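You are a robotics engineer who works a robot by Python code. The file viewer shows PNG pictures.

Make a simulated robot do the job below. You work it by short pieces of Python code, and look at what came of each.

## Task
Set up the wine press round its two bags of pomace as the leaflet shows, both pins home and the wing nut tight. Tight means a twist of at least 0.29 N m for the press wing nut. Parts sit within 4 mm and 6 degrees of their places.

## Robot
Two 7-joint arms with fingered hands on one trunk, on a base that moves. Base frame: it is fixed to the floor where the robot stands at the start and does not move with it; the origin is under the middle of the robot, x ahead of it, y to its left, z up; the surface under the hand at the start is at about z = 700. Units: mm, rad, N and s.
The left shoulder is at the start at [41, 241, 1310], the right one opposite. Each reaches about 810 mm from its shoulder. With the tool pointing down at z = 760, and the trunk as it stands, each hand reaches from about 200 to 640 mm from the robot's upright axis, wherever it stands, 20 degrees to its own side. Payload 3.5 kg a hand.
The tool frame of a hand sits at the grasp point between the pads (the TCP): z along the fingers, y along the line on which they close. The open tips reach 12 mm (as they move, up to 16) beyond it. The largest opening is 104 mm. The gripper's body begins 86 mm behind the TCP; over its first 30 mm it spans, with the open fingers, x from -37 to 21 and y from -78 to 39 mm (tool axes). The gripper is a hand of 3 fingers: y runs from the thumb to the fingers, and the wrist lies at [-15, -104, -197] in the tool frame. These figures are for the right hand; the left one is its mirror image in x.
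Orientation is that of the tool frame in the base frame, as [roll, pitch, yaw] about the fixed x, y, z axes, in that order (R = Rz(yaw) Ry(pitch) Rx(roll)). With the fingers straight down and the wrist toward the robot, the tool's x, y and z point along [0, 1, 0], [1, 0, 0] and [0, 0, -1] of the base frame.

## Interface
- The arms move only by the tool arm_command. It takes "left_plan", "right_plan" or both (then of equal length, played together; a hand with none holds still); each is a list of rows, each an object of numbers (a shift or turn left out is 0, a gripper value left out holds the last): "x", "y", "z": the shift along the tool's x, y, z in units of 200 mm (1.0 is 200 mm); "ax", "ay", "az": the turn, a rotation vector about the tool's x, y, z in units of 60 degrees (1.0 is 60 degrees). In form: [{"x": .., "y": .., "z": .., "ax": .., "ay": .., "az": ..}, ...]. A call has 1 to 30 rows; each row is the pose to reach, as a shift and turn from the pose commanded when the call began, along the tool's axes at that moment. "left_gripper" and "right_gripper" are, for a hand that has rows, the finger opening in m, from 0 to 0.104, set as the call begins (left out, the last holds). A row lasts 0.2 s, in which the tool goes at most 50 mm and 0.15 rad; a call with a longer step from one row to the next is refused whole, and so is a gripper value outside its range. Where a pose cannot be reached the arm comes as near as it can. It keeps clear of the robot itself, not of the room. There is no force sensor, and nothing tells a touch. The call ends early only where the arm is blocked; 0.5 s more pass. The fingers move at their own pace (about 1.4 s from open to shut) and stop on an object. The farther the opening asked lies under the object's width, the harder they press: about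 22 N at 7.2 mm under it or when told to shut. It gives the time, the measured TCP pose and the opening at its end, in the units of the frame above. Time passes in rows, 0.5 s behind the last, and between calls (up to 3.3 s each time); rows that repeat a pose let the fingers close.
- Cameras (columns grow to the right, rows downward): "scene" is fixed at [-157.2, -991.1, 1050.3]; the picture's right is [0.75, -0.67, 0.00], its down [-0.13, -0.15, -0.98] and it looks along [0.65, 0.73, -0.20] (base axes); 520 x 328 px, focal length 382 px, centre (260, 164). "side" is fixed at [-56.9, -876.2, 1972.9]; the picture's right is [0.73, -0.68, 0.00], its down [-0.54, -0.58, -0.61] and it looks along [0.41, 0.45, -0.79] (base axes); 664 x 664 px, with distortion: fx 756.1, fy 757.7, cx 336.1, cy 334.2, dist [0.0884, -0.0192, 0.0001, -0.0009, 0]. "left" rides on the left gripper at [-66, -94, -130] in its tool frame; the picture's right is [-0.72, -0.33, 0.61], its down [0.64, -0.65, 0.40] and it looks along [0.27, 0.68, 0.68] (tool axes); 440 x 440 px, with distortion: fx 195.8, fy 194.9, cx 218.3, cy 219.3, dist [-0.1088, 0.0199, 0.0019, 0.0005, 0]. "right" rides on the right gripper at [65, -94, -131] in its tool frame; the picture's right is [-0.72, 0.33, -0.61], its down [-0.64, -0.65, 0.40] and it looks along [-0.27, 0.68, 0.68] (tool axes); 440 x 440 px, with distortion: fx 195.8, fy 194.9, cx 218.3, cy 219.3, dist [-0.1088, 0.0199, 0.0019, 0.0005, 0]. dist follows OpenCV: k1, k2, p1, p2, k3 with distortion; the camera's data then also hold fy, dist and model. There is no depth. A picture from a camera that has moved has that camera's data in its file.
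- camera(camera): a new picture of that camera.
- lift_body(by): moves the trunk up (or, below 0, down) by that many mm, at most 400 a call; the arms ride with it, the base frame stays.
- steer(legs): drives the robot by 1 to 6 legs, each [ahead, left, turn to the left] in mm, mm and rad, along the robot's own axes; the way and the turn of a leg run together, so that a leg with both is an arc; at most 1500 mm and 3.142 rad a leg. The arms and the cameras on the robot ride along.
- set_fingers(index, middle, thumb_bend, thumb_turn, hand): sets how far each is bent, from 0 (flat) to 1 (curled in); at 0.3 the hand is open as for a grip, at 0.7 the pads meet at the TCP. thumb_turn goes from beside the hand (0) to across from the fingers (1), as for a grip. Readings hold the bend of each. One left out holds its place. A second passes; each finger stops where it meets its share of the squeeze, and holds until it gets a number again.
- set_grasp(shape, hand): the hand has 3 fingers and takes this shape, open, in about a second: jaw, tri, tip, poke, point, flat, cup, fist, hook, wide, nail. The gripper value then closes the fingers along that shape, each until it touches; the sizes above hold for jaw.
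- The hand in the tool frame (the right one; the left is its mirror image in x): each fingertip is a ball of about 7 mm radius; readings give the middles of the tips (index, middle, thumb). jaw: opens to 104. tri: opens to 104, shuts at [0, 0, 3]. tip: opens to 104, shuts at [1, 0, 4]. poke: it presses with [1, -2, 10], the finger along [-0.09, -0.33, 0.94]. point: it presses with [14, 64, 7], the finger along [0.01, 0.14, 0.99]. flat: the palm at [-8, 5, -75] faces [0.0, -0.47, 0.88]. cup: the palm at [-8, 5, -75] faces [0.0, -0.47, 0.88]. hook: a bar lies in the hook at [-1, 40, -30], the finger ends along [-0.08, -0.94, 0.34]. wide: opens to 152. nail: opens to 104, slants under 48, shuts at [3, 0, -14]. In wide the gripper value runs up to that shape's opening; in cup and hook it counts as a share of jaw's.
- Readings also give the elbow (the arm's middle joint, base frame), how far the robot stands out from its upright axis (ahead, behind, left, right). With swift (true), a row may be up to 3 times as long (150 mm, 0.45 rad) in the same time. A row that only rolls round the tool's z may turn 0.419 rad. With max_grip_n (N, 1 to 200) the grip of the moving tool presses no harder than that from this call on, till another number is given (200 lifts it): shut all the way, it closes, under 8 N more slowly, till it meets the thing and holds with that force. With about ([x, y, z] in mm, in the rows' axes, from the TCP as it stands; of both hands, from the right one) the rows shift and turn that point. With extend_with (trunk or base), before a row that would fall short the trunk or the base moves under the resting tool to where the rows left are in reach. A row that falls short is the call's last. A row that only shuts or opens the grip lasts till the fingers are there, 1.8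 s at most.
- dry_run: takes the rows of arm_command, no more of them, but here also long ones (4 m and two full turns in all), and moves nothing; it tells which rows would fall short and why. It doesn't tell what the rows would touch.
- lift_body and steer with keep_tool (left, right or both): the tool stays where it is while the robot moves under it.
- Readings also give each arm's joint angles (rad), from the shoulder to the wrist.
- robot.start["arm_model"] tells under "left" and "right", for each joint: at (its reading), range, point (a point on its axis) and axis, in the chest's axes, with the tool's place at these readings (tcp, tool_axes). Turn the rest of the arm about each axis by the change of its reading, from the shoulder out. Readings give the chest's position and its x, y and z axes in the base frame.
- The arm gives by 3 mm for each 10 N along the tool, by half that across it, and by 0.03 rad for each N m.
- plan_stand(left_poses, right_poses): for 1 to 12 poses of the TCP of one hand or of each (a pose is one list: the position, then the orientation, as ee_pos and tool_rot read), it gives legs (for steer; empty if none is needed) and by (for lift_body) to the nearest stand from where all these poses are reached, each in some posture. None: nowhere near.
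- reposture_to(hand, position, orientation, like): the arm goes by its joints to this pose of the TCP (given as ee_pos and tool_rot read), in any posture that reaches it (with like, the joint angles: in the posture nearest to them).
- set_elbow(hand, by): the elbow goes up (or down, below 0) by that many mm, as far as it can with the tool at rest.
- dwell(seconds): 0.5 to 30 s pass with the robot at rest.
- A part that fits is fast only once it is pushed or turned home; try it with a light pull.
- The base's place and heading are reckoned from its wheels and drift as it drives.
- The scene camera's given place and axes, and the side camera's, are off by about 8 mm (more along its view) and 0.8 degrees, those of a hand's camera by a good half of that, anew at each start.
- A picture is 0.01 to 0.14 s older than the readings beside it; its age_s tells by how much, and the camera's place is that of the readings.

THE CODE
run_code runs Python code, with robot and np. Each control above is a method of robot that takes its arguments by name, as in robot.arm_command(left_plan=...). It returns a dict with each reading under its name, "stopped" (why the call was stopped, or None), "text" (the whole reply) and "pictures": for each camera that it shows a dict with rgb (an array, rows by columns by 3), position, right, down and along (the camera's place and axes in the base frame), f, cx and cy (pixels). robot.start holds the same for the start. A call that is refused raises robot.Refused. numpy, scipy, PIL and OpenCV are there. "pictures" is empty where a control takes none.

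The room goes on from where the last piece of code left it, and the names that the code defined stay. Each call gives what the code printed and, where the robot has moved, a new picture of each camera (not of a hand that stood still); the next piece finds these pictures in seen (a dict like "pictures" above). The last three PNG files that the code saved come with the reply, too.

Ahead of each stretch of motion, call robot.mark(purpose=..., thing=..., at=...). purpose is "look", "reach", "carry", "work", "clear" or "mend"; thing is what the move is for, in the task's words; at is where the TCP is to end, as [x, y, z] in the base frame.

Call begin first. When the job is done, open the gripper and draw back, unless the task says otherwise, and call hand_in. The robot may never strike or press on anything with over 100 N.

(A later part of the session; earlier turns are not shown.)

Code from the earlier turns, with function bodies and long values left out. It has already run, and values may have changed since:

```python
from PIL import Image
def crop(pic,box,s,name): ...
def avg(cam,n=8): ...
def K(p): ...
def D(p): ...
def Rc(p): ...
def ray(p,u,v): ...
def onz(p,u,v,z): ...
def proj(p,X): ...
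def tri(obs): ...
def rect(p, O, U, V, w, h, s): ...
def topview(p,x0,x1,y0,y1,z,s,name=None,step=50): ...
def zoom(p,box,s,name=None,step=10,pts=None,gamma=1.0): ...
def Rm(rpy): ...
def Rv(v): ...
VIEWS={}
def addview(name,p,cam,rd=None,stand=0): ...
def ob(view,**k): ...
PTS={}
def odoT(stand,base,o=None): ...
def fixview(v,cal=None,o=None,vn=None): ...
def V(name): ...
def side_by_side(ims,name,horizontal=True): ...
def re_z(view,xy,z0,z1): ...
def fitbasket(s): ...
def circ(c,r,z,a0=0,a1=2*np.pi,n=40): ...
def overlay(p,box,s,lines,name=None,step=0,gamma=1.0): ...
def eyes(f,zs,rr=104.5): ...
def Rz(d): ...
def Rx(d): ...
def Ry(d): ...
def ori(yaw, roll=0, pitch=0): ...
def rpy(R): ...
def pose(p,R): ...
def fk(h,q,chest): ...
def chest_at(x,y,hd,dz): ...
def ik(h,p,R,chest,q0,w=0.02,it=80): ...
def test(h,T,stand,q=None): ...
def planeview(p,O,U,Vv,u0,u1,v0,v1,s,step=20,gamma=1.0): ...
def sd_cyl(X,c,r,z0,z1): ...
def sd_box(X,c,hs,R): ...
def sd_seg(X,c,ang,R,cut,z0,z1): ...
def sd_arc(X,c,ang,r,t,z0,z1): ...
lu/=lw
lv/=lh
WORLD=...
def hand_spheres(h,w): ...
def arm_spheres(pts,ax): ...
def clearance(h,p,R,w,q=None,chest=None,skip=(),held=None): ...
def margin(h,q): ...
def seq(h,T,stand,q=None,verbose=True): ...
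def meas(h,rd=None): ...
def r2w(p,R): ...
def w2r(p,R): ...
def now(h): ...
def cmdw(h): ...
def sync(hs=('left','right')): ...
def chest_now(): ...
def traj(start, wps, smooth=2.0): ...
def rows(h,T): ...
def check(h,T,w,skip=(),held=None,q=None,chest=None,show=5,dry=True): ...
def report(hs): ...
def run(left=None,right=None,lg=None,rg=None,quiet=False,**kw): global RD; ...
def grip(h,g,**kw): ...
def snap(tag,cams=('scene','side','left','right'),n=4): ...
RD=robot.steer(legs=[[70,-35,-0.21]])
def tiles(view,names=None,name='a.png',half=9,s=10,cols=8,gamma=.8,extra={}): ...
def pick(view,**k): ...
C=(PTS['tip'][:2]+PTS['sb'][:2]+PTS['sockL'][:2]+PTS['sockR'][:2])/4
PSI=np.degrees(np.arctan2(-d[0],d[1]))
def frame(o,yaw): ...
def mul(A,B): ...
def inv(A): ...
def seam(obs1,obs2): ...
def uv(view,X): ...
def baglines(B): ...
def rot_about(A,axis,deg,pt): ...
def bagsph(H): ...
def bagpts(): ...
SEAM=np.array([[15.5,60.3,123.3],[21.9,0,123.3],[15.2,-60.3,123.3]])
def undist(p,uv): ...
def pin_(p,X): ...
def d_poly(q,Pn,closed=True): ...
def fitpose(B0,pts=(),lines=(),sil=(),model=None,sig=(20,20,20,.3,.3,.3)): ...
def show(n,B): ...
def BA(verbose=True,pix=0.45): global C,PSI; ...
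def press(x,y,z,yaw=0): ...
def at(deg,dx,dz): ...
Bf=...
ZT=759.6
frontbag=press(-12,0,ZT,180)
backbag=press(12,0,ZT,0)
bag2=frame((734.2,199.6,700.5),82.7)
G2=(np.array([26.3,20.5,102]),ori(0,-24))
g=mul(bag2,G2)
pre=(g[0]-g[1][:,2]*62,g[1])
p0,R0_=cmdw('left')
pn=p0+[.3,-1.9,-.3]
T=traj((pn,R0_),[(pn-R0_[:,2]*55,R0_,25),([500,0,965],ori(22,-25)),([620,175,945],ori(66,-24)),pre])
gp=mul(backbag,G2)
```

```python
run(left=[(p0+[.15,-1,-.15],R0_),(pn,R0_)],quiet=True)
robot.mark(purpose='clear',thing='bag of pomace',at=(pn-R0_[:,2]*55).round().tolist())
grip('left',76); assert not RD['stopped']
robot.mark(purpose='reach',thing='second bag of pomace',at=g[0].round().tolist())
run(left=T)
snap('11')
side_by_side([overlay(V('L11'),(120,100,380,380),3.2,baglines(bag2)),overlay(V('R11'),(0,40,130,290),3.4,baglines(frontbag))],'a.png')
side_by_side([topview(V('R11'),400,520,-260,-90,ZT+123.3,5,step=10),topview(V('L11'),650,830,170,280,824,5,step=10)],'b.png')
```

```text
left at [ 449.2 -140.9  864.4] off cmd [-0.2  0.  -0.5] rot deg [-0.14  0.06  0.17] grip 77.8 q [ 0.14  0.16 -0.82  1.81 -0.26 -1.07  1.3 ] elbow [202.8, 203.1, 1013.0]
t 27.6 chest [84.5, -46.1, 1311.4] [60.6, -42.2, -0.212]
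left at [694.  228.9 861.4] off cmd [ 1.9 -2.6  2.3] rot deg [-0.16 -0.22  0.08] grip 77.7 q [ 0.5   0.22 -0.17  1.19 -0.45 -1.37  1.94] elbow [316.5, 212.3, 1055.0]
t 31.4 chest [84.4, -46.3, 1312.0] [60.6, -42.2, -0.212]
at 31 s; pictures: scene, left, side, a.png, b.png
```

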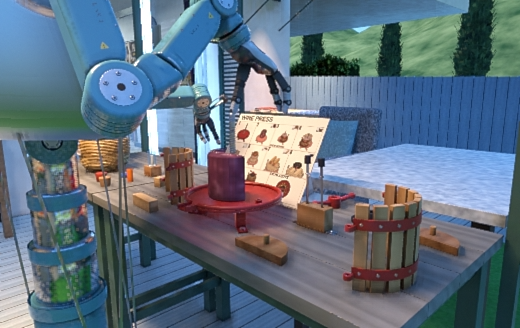

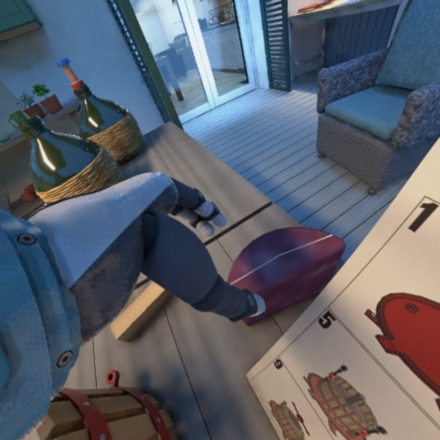

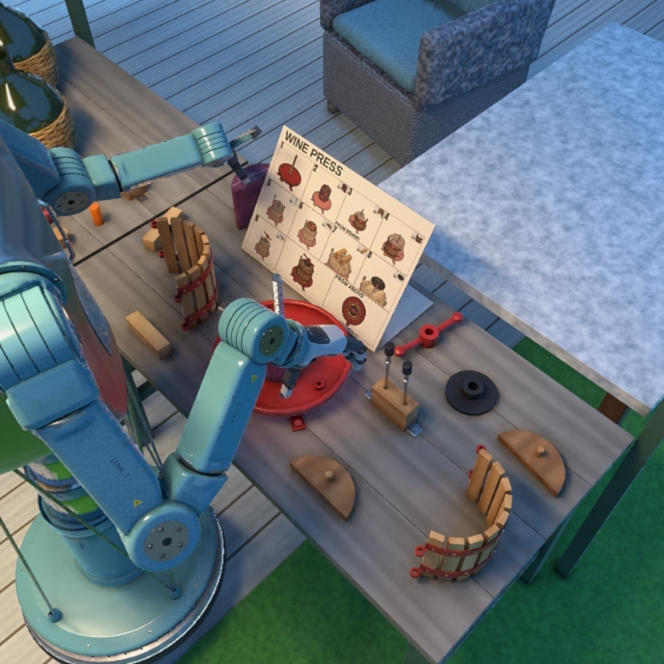

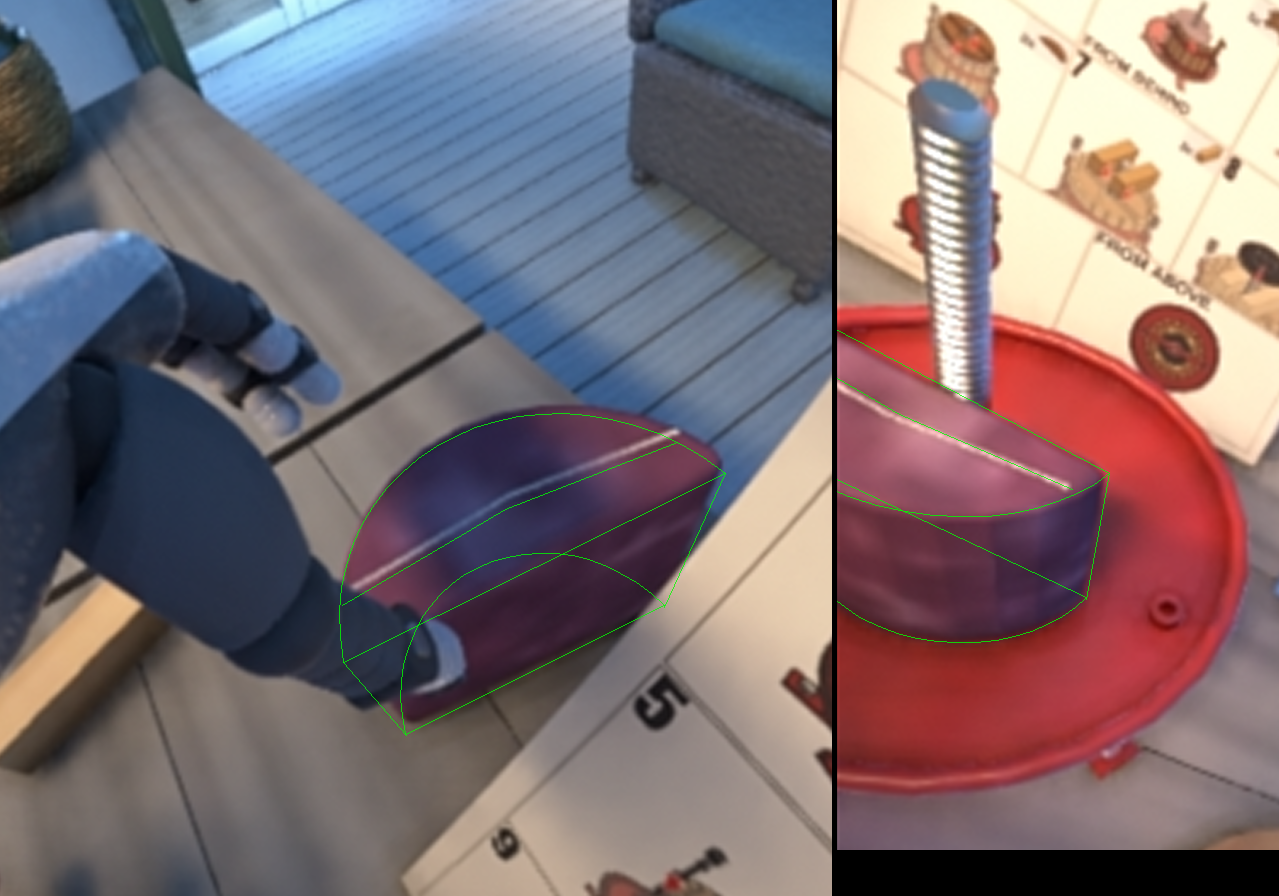

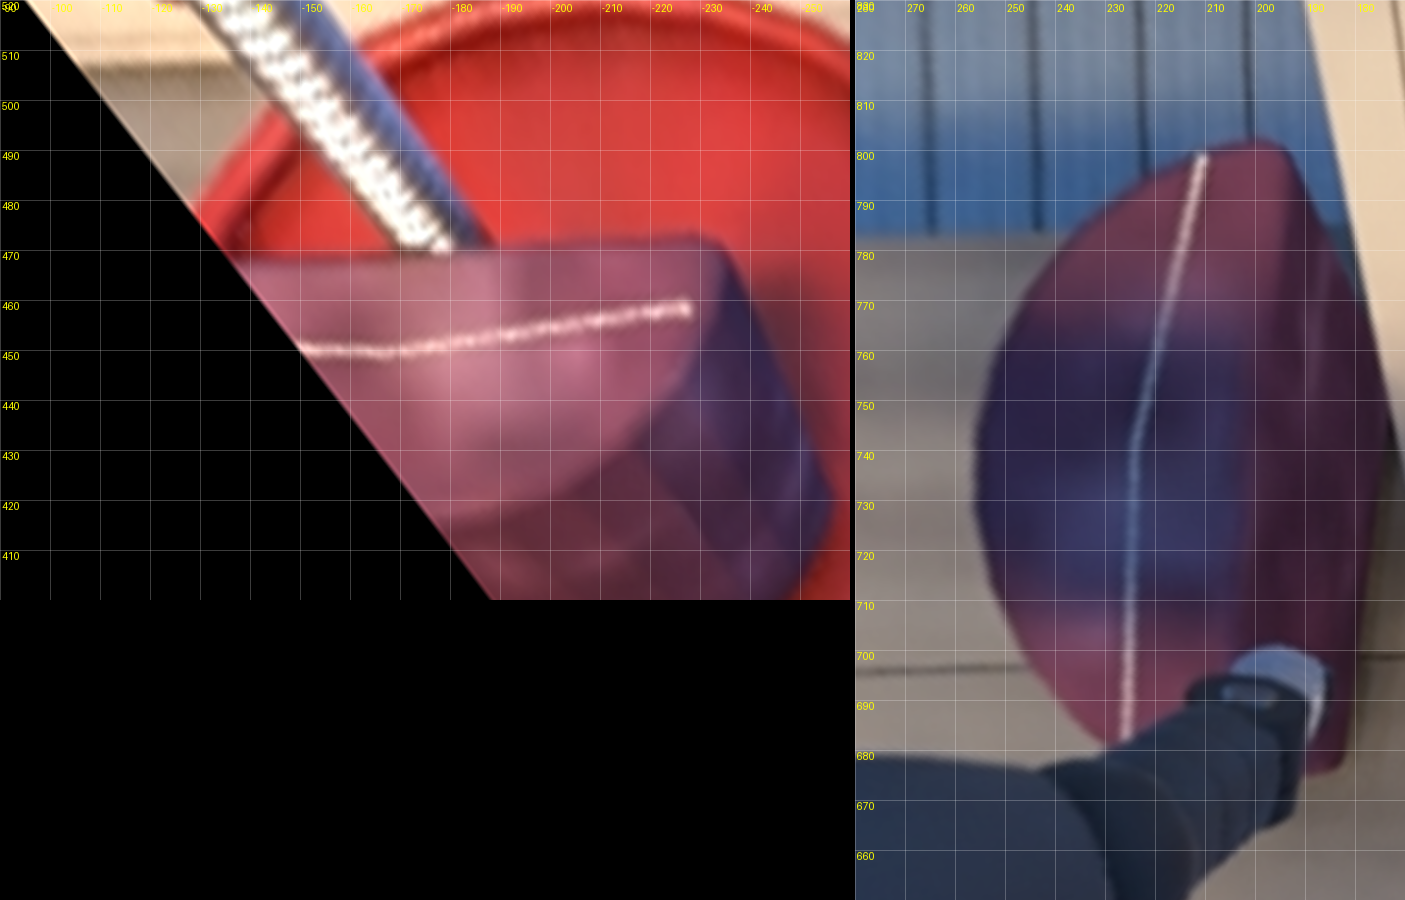

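```python
snap('12',['left'])
print(VIEWS['L11']['p']['position'],VIEWS['L12']['p']['position'],VIEWS['L11']['p']['along'],VIEWS['L12']['p']['along'])
tiles('L12',name='a.png',names=['BL','s1','TL','air'],half=15,s=8)
topview(V('L12'),650,830,170,280,824,5,'b.png',step=10)
Image.fromarray(rect(V('L12'),PTS['TL'],-lu,-lv,130,310,4)).save('c.png')
```

```text
[ 687.2  137.  1008.3] [ 687.2  137.  1008.3] [ 0.119  0.672 -0.731] [ 0.119  0.672 -0.731]
at 31 s; pictures: a.png, b.png, c.png
```

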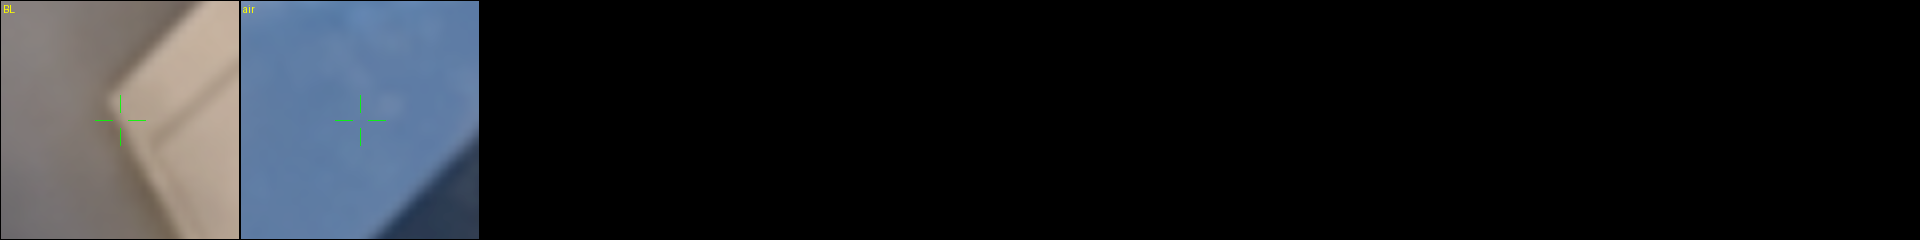

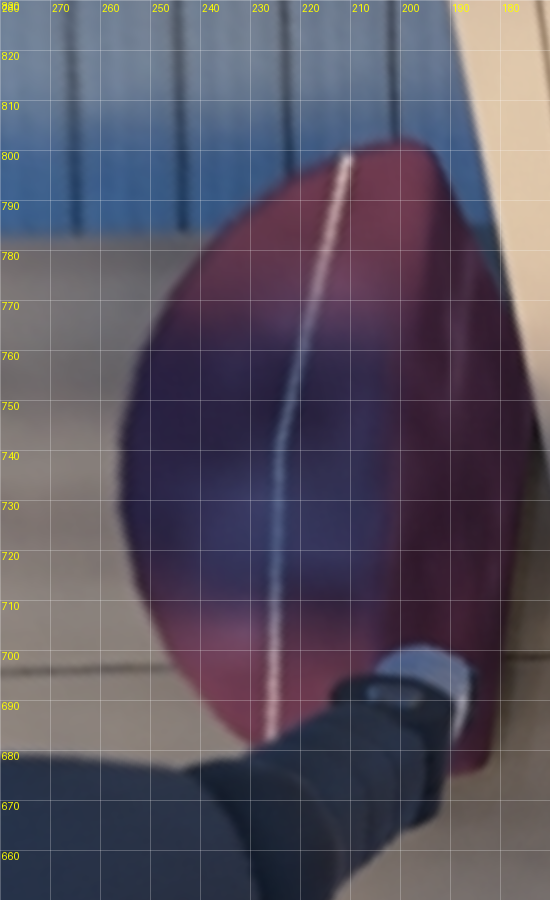

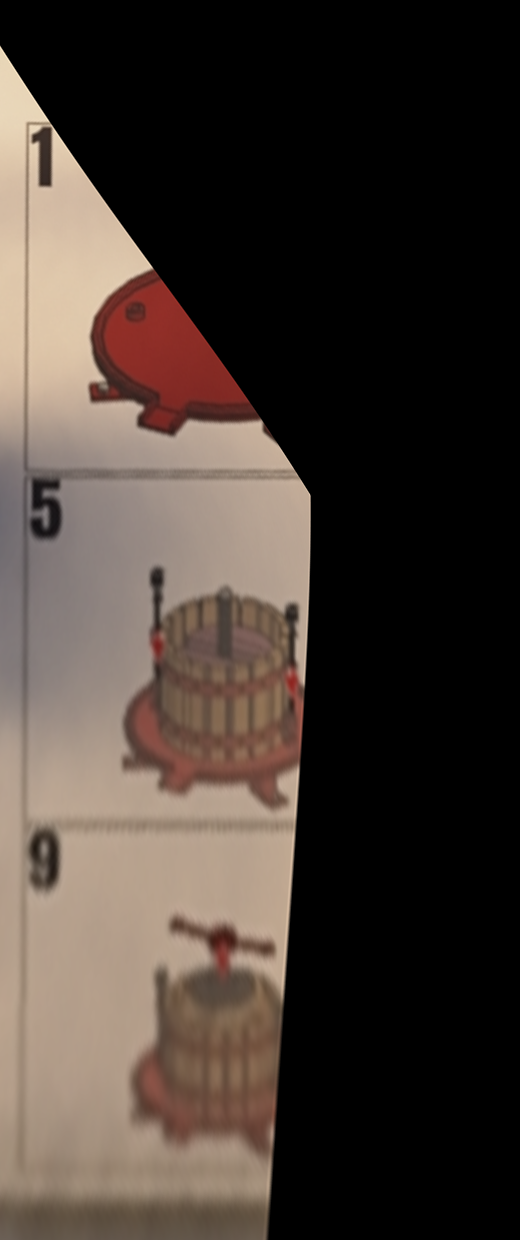

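```python
CAMOFF={'left':np.array([-66.2,-94.5,-130.]),'right':np.array([65.,-94.3,-131.3])}
def tcp_cam(view):
    v=VIEWS[view]; p=v['p']; return r2w(np.array(p['position'])-v['tR']@CAMOFF[v['cam']],v['tR'])
print(tcp_cam('L12')[0],now('left')[0],cmdw('left')[0])
bag2=frame((737.2,202.3,700.5),82.9)
off=(tcp_cam('L12')[0]*.6+now('left')[0]*.4)-cmdw('left')[0]
g=mul(bag2,G2); 
run(left=traj(cmdw('left'),[(g[0]-off*.8,g[1],22)]))
if not RD['stopped']:
    grip('left',0); print(RD['left_fingertips'],RD['left_bend'])
    snap('13',['left'])
    overlay(V('L13'),(150,120,380,350),3.6,baglines(bag2),'a.png')
```

```text
[691.819 230.791 862.36 ] [694.048 228.886 861.4  ] [692.195 231.496 859.14 ]
left at [720.6 232.1 801.4] off cmd [0.9 0.  1.2] rot deg [-0.12 -0.28 -0.21] grip 77.7 q [ 0.69  0.17 -0.2   0.65 -0.53 -1.06  2.12] elbow [357.0, 180.8, 1084.0]
t 32.8 chest [84.5, -46.3, 1312.0] [60.6, -42.2, -0.212]
left at [719.8 232.6 801.3] off cmd [0.1 0.5 1.1] rot deg [-0.17 -0.27 -0.12] grip 49.6 q [ 0.69  0.17 -0.2   0.65 -0.53 -1.06  2.12] elbow [359.9, 185.2, 1084.6]
t 34.5 chest [84.4, -46.2, 1312.0] [60.6, -42.2, -0.212]
[[-5.6, 31.4, 3.5], [10.5, 26.5, 4.2], [-0.3, -36.8, 2.4]] [0.52, 0.55, 0.48, 1.0]
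at 35 s; pictures: scene, left, side, a.png
```

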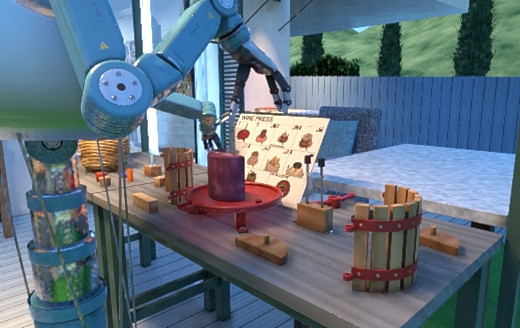

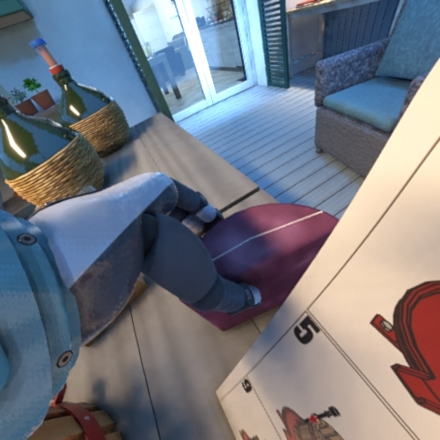

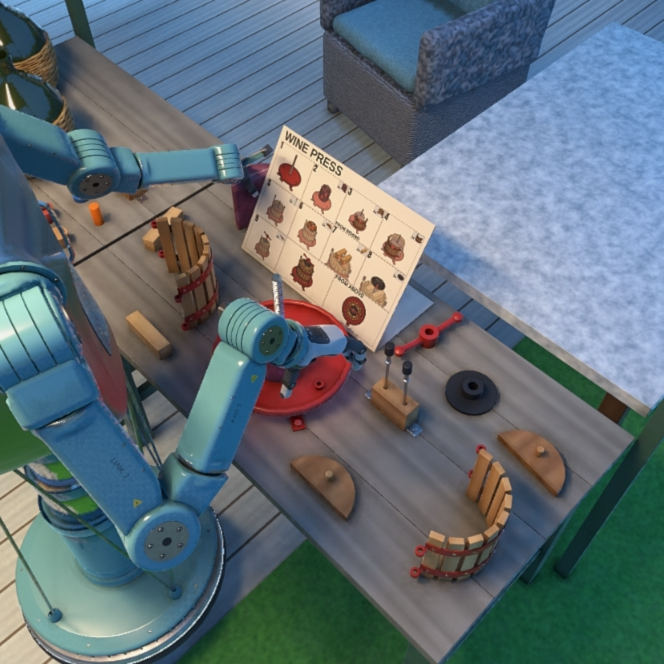

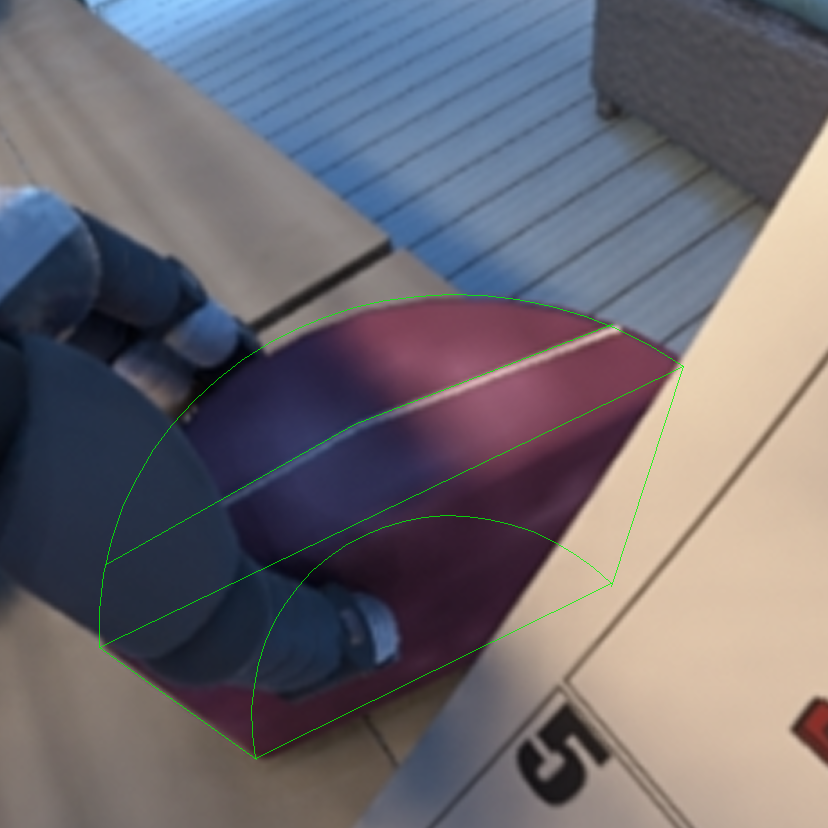

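```python
H2=mul(inv(cmdw('left')),bag2); WORLD.pop('bag2')
gp=mul(backbag,inv(H2)); p0,R0_=cmdw('left')
T=traj((p0,R0_),[(p0+[-10,8,45],R0_,26),([655,225,965],ori(68,-24),40),([600,60,985],ori(18,-24),40,.13),([565,-90,950],gp[1],40),(gp[0]+[30,4,36],gp[1],26)])
B=mul((p0,R0_),H2); Ht=mul(inv((p0,R0_)),rot_about(B,B[1][:,0],14,p0))
check('left',T,52,held=np.vstack([bagsph(H2),bagsph(Ht)]),show=9)
```

```text
left 21 rows; ik err 0.0 margin 0.45 q [ 0.41  0.1  -0.71  1.6  -0.06 -1.13  1.16] [('held-table', -11, 0), ('held-leaflet', 7, 5), ('held-tray', 19, 20), ('fingers-spindle', 27, 20), ('hand-spindle', 31, 20), ('fingers-leaflet', 31, 0), ('held-spindle', 33, 20), ('hand-leaflet', 34, 0), ('held-rim', 35, 20)]
dry: every row is in reach
left fingertips at the last pose, as now bent (base frame): [[585.0, -149.0, 894.0], [581.0, -134.0, 887.0], [517.0, -145.0, 892.0]]
at 35 s; pictures: scene, side
```

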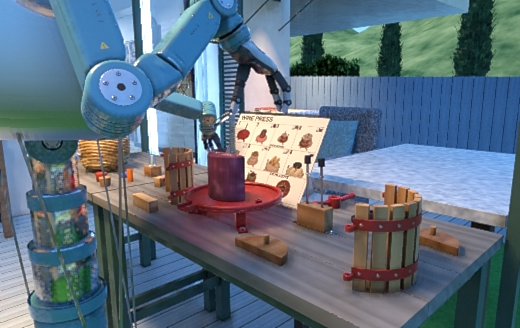

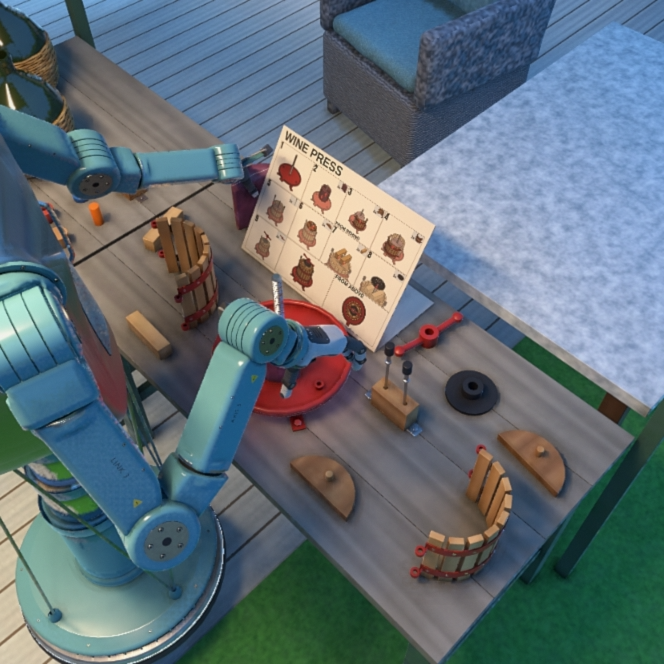

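```python
T=traj((p0,R0_),[(p0+[-12,10,45],R0_,26),([635,238,965],ori(79,-24),40),([595,90,990],ori(26,-24),40,.135),([565,-80,960],gp[1],40),(gp[0]+[30,4,36],gp[1],26)])
check('left',T,52,held=np.vstack([bagsph(H2),bagsph(Ht)]),show=9,dry=False)
robot.mark(purpose='carry',thing='second bag of pomace',at=gp[0].round().tolist())
run(left=T); print(RD['left_fingertips'])
snap('14')
B=mul(cmdw('left'),H2)
side_by_side([overlay(V('L14'),(170,130,380,350),4,baglines(B)),overlay(V('R14'),(0,40,150,240),4.4,baglines(B))],'a.png')
side_by_side([overlay(V('Sd14'),(240,210,360,370),6,baglines(B)),overlay(V('S14'),(195,100,295,210),8,baglines(B))],'b.png')
```

```text
left 23 rows; ik err 0.0 margin 0.36 q [ 0.39  0.08 -0.69  1.6  -0.07 -1.13  1.14] [('held-table', -11, 0), ('held-tray', 19, 22), ('held-leaflet', 24, 6), ('fingers-spindle', 27, 22), ('hand-spindle', 31, 22), ('fingers-leaflet', 31, 0), ('held-spindle', 33, 22), ('hand-leaflet', 34, 0), ('held-rim', 35, 22)]
left at [ 552.  -143.3  894.1] off cmd [-1.3 -0.5 -1.2] rot deg [0.16 0.04 0.19] grip 42.0 q [ 0.47  0.16 -0.82  1.61 -0.02 -1.14  1.27] elbow [296.1, 181.2, 1043.5]
t 39.6 chest [84.9, -46.4, 1311.8] [60.6, -42.2, -0.212]
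[[-5.7, 28.5, 3.4], [12.5, 23.8, 3.9], [-0.3, -36.4, 3.8]]
at 40 s; pictures: scene, left, side, a.png, b.png
```

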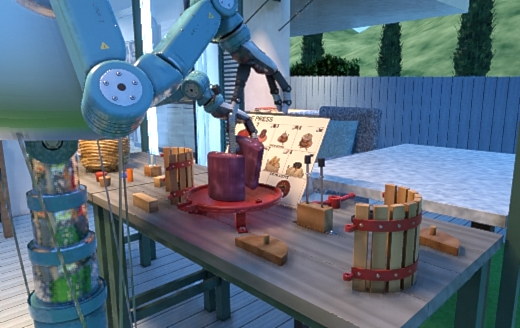

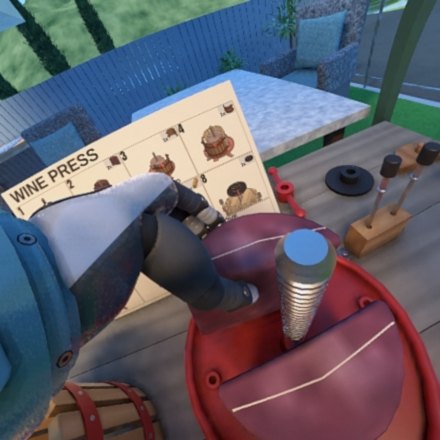

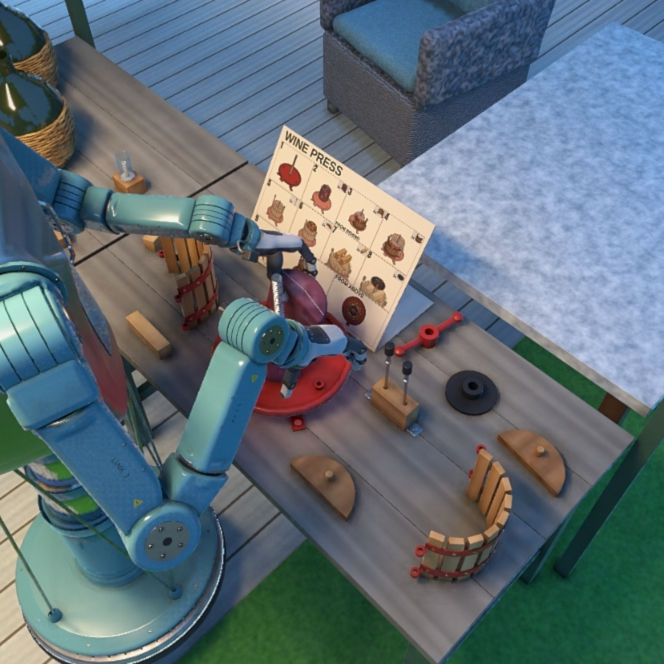

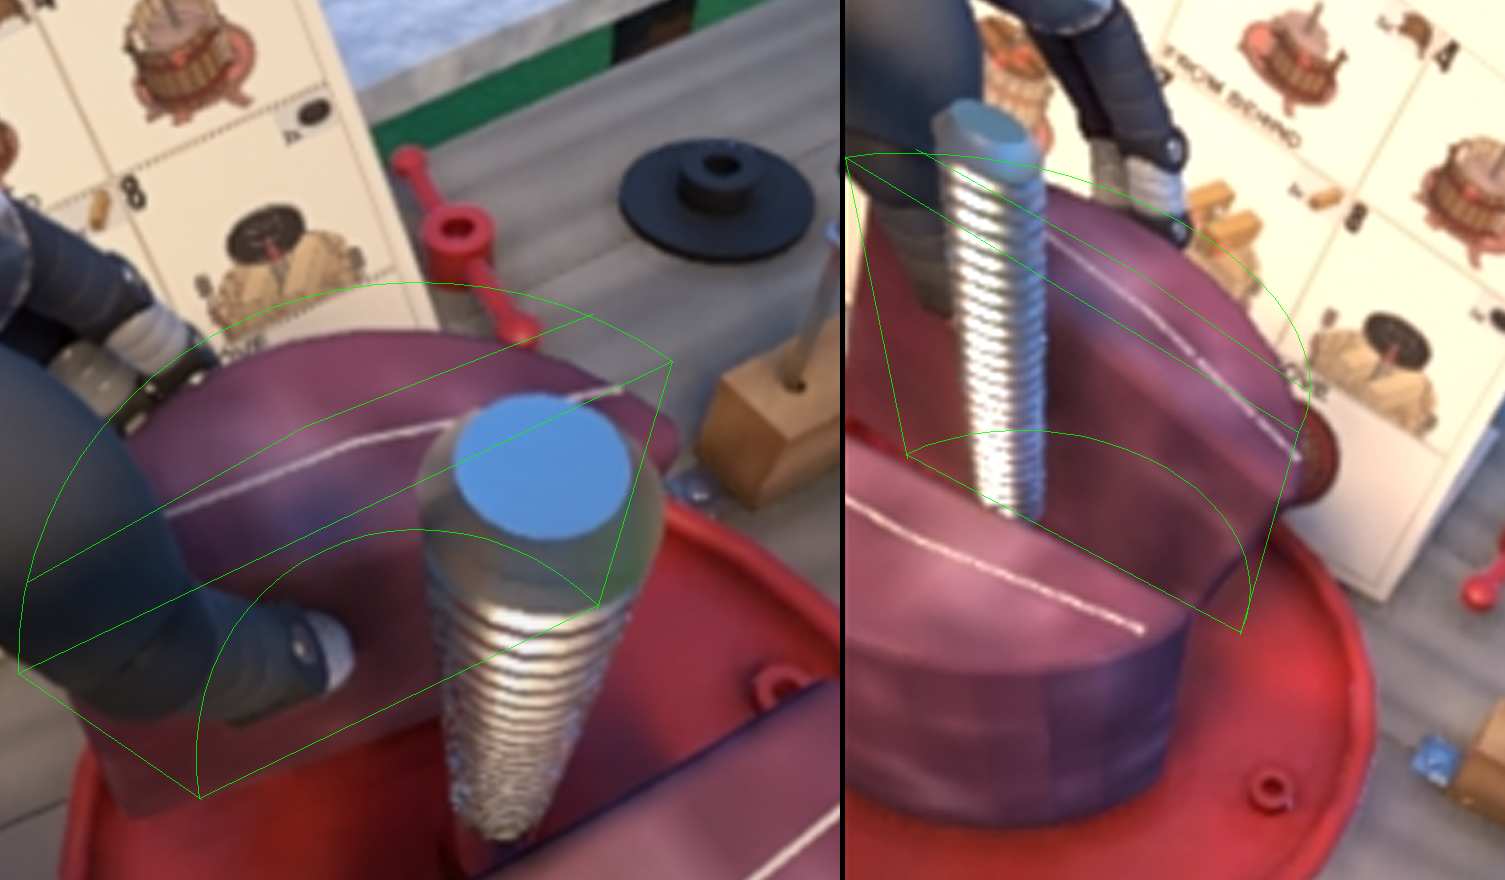

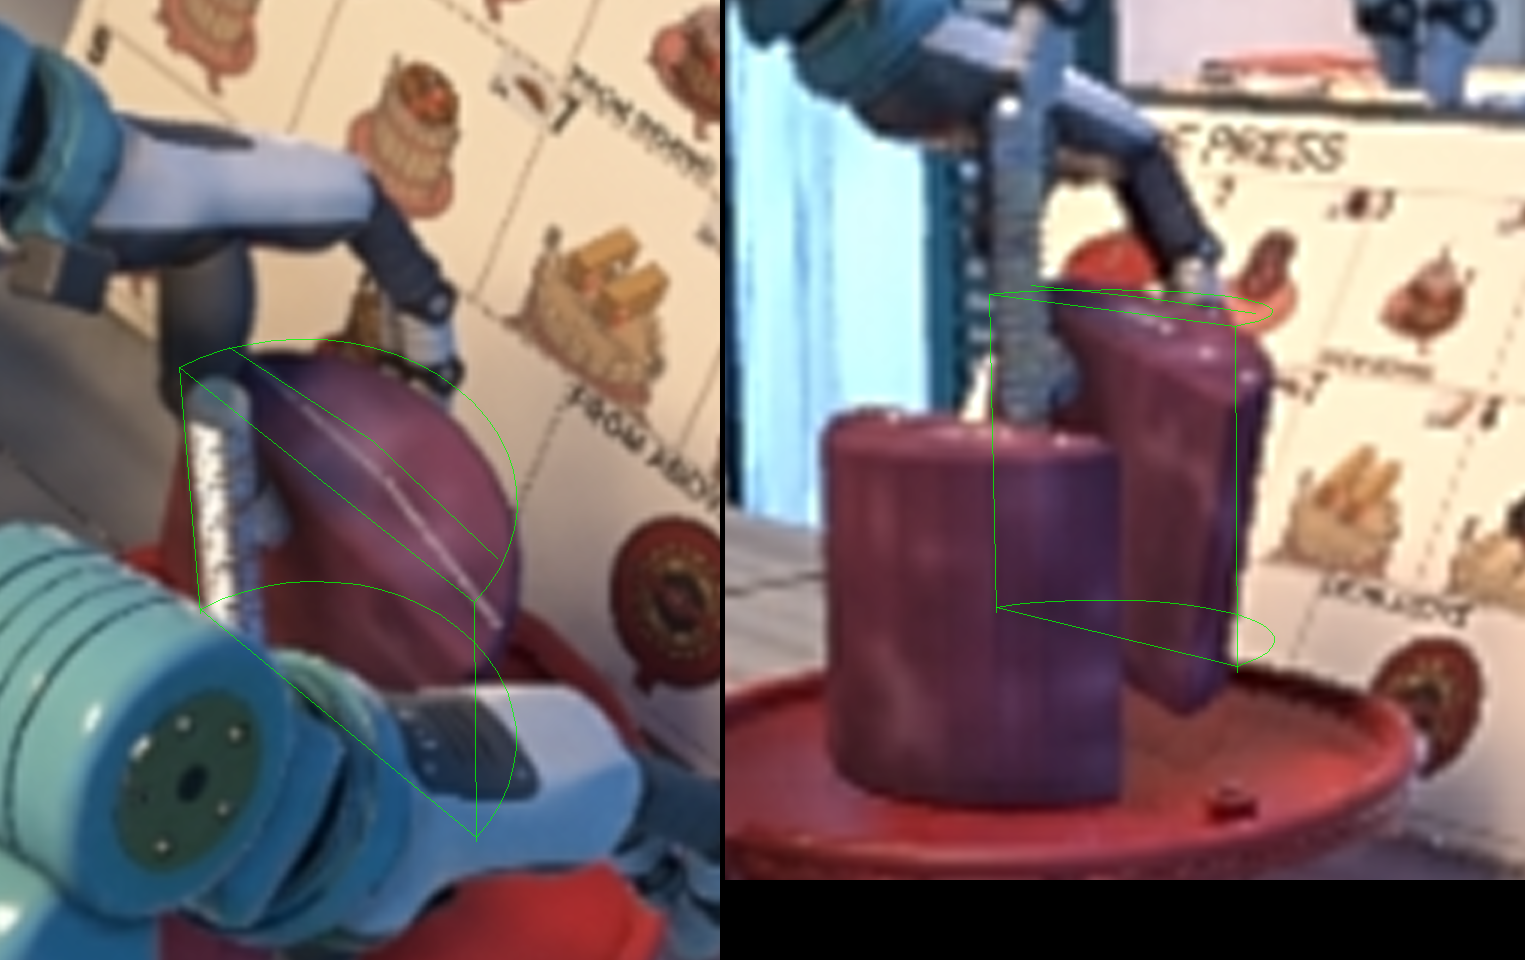

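```python
B0=rot_about(B,B[1][:,0],14,cmdw('left')[0])
args=dict(pts=[('L14',SEAM[2],(325.5,227)),('R14',SEAM[2],(103.4,144.3)),('Sd14',SEAM[2],(323.2,314.7))],
 lines=[('L14',SEAM,[(258.8,240.8),(212,258.5)]),('R14',SEAM,[(67,108.2),(46.6,93.2)]),('Sd14',SEAM,[(304.7,289.5),(290,277)])],
 sil=[('S14',[(252.5,189.5),(263.1,150),(258.4,182.5),(245.6,185.4)]),('L14',[(201.3,333.8),(275,312),(270,212.5)])],model=bagpts())
Bf=fitpose(B0,**args); show('bag',Bf); print('TCP in bag',mul(inv(Bf),now('left'))[0])
side_by_side([overlay(V('L14'),(170,130,380,350),4,baglines(Bf)),overlay(V('S14'),(195,100,295,210),8,baglines(Bf))],'a.png')
tiles('L14',name='b.png',half=12,s=8,cols=8,names=['sockL','hub','ballN','ballF','ph1','ph2','TR','i8','d8','h1','h2','hnl','k2','i2'])
side_by_side([zoom(V('L14'),(260,215,350,305),8),topview(V('L14'),400,520,-250,-90,ZT+123.3,5,step=10)],'c.png'); print(proj(V('L14'),PTS['tip']))
```

```text
res [-0.   0.3  0.4 -0.2  0.1 -0.1  0.3 -0.1 -0.2  0.2 -0.3  0.  -0.3  0.  -0.8  0.2 -0.3 -0.2 -0.1]
bag [ 521.  -142.3  791.2] xyz deg [14.   1.   0.5]
TCP in bag [ 29.152  23.895 100.692]
[[304.327 249.146]]
at 40 s; pictures: a.png, b.png, c.png
```

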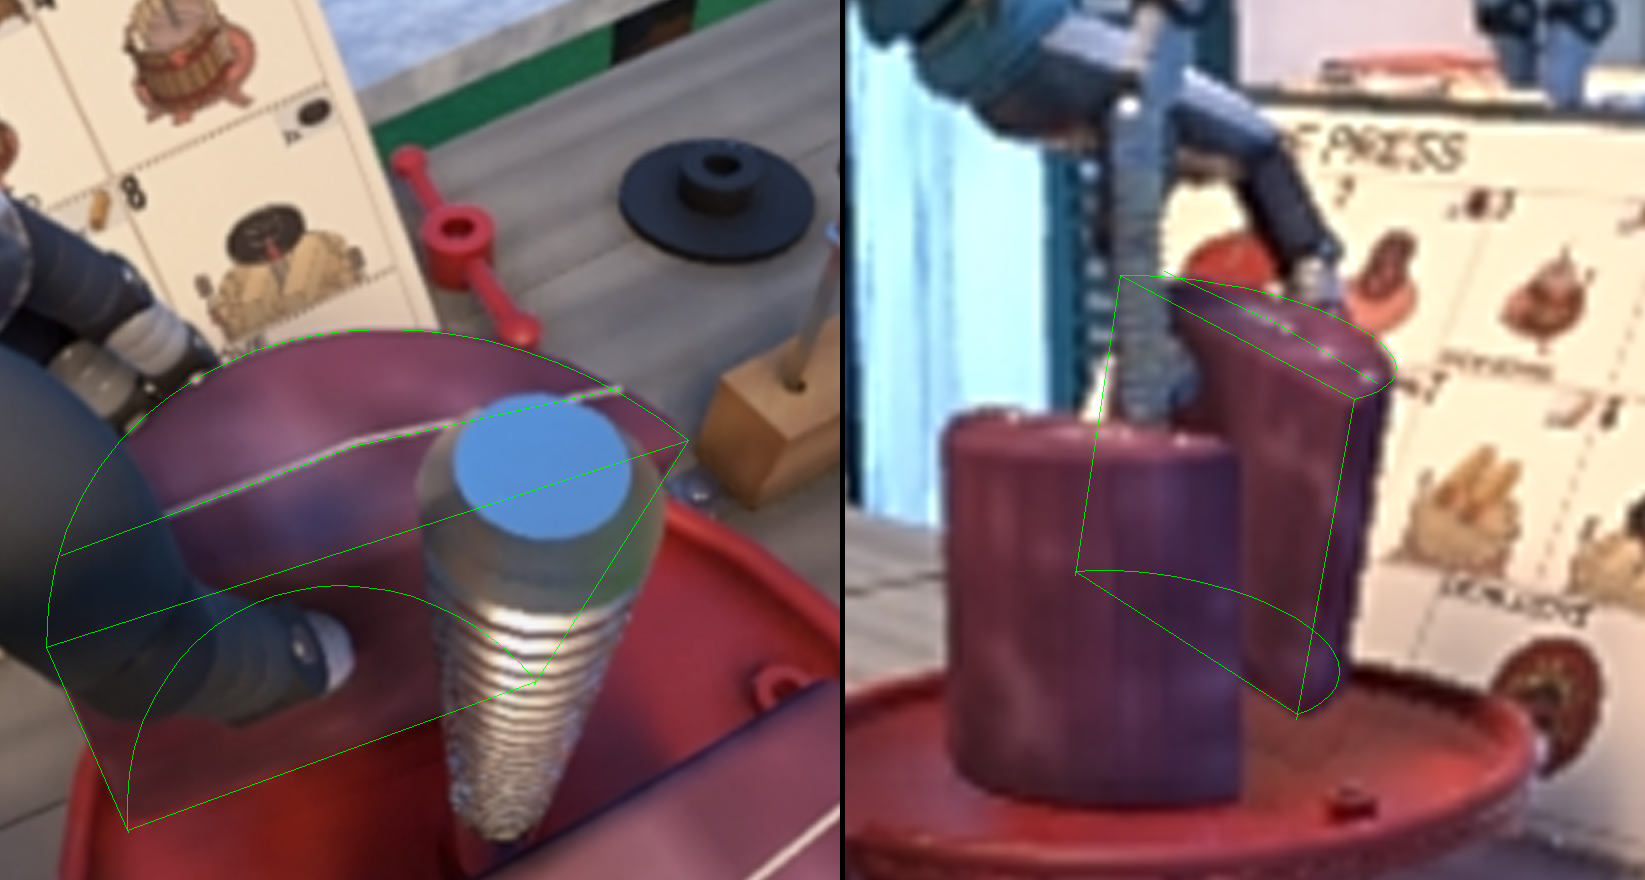

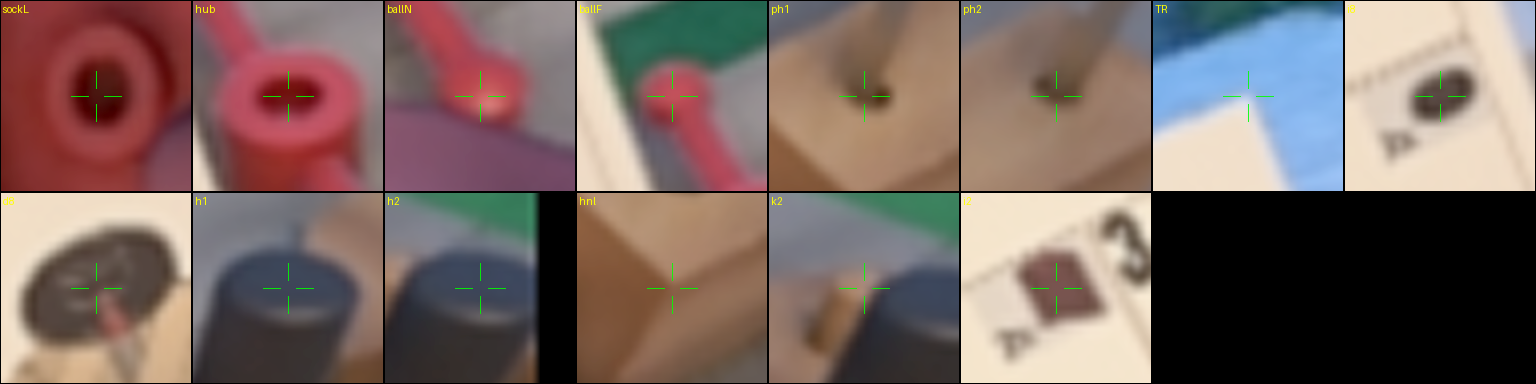

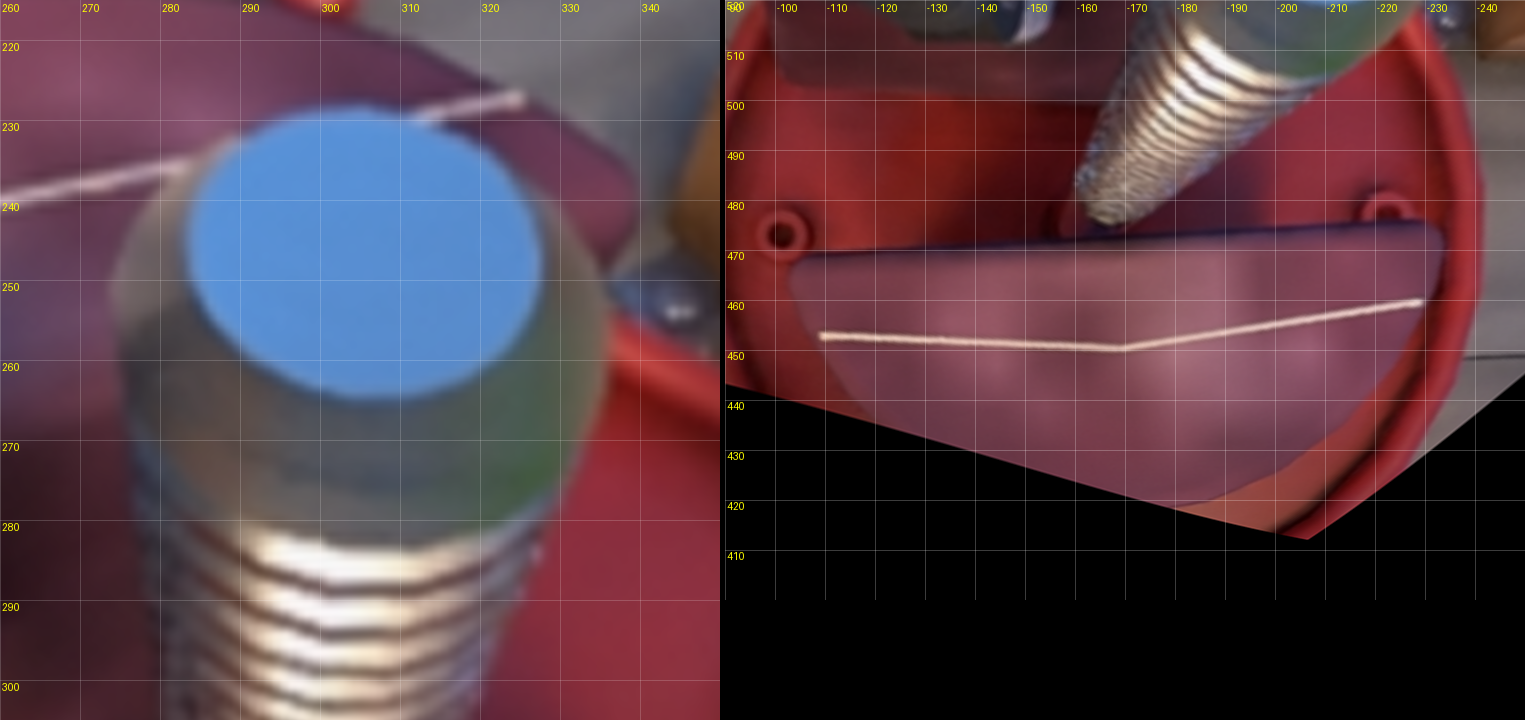

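```python
pick('L14',sockL=(102,92),hub=(290,96),ballN=(484,89),ballF=(675,96),TR=(1249,94),i8=(1443,95),d8=(99,286),h1=(287,286),i2=(1060,287),hnl=(676,288)); ob('L14',tip=(305.6,246.4))
BA(False); frontbag=press(-12,0,ZT,180); backbag=press(12,0,ZT,0)
Bf=fitpose(B0,**args); show('bag',Bf)
H2=mul(inv(cmdw('left')),Bf)
corner=mul(backbag,([0,-64,0],np.eye(3)))[0]
def at(deg,dx,dz):
    Bq=rot_about(backbag,backbag[1][:,0],deg,corner); return mul((Bq[0]+backbag[1][:,0]*dx+[0,0,dz],Bq[1]),inv(H2))
T=traj(cmdw('left'),[(*at(8,29,2),10,.06),(*at(3,22,0),10,.06),(*at(0,10,0),8,.05),(*at(0,-.3,-.5),5)],smooth=1.5)
check('left',T,50,held=bagsph(H2),show=8,dry=True); print(T[-1][0])
```

```text
rms px 0.23 big: [('L1', 'b1fr', [-0.6, 1.7])]
C [ 484.5 -169.1] 1.68 tip z 992.0 sock z 768.9
res [-0.1  0.1  0.1 -0.  -0.  -0.1  0.5  0.  -0.4  0.  -0.5 -0.1 -0.3 -0.  -0.9  0.3 -0.3 -0.3 -0. ]
bag [ 520.7 -141.6  791.2] xyz deg [14.4  1.   0.7]
left 10 rows; ik err 0.0 margin 0.56 q [ 0.29  0.23 -0.79  1.59 -0.08 -0.77  1.44] [('held-tray', 0, 9), ('held-spindle', 3, 9), ('fingers-bagF', 7, 9), ('fingers-spindle', 8, 9), ('hand-spindle', 14, 3), ('held-bagF', 23, 9), ('held-rim', 31, 2), ('hand-bagF', 38, 9)]
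dry: every row is in reach
left fingertips at the last pose, as now bent (base frame): [[556.0, -149.0, 862.0], [552.0, -135.0, 850.0], [491.0, -147.0, 858.0]]
[ 526.071 -143.518  860.914]
at 40 s; pictures: scene, side
```

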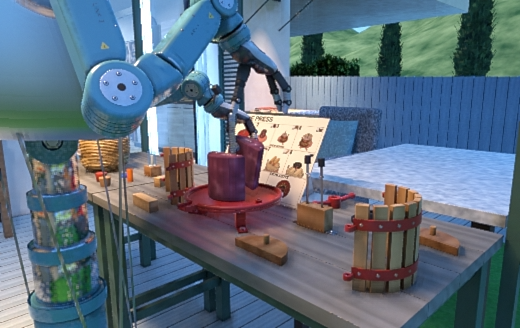

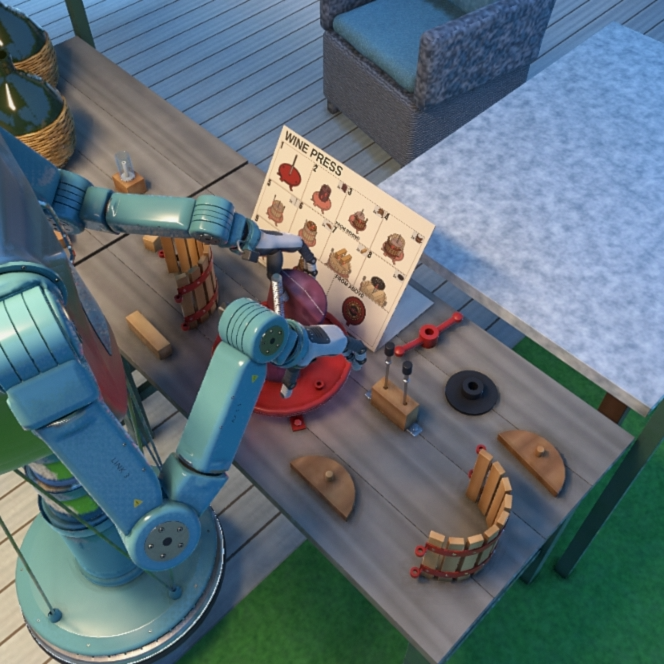

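```python
robot.mark(purpose='carry',thing='second bag of pomace',at=T[-1][0].round().tolist())
run(left=T); print(RD['left_fingertips'])
snap('15')
side_by_side([overlay(V('L15'),(170,130,400,400),3.4,baglines(backbag)+baglines(frontbag)),overlay(V('R15'),(0,70,130,240),5.4,baglines(backbag)+baglines(frontbag))],'a.png')
side_by_side([topview(V('L15'),440,570,-245,-95,ZT+123.3,4,step=10),topview(V('R15'),440,570,-245,-95,ZT+123.3,4,step=10),topview(V('Sd15'),440,570,-245,-95,ZT+123.3,4,step=10)],'b.png')
overlay(V('S15'),(195,120,275,210),9,baglines(backbag)+baglines(frontbag),'c.png')
print((SEAM@backbag[1].T+backbag[0]).round(1))
```

```text
left at [ 528.4 -143.6  861.9] off cmd [ 2.3 -0.   1. ] rot deg [-0.29 -0.09  0.14] grip 41.9 q [ 0.27  0.21 -0.75  1.6  -0.08 -0.76  1.4 ] elbow [244.8, 210.0, 1024.7]
t 41.9 chest [84.7, -46.4, 1311.8] [60.6, -42.2, -0.212]
[[-5.7, 28.5, 3.4], [10.4, 25.1, 3.6], [-0.3, -36.4, 3.8]]
[[ 510.2 -108.1  882.9]
 [ 518.4 -168.1  882.9]
 [ 513.4 -228.6  882.9]]
at 42 s; pictures: scene, left, side, a.png, b.png, c.png
```

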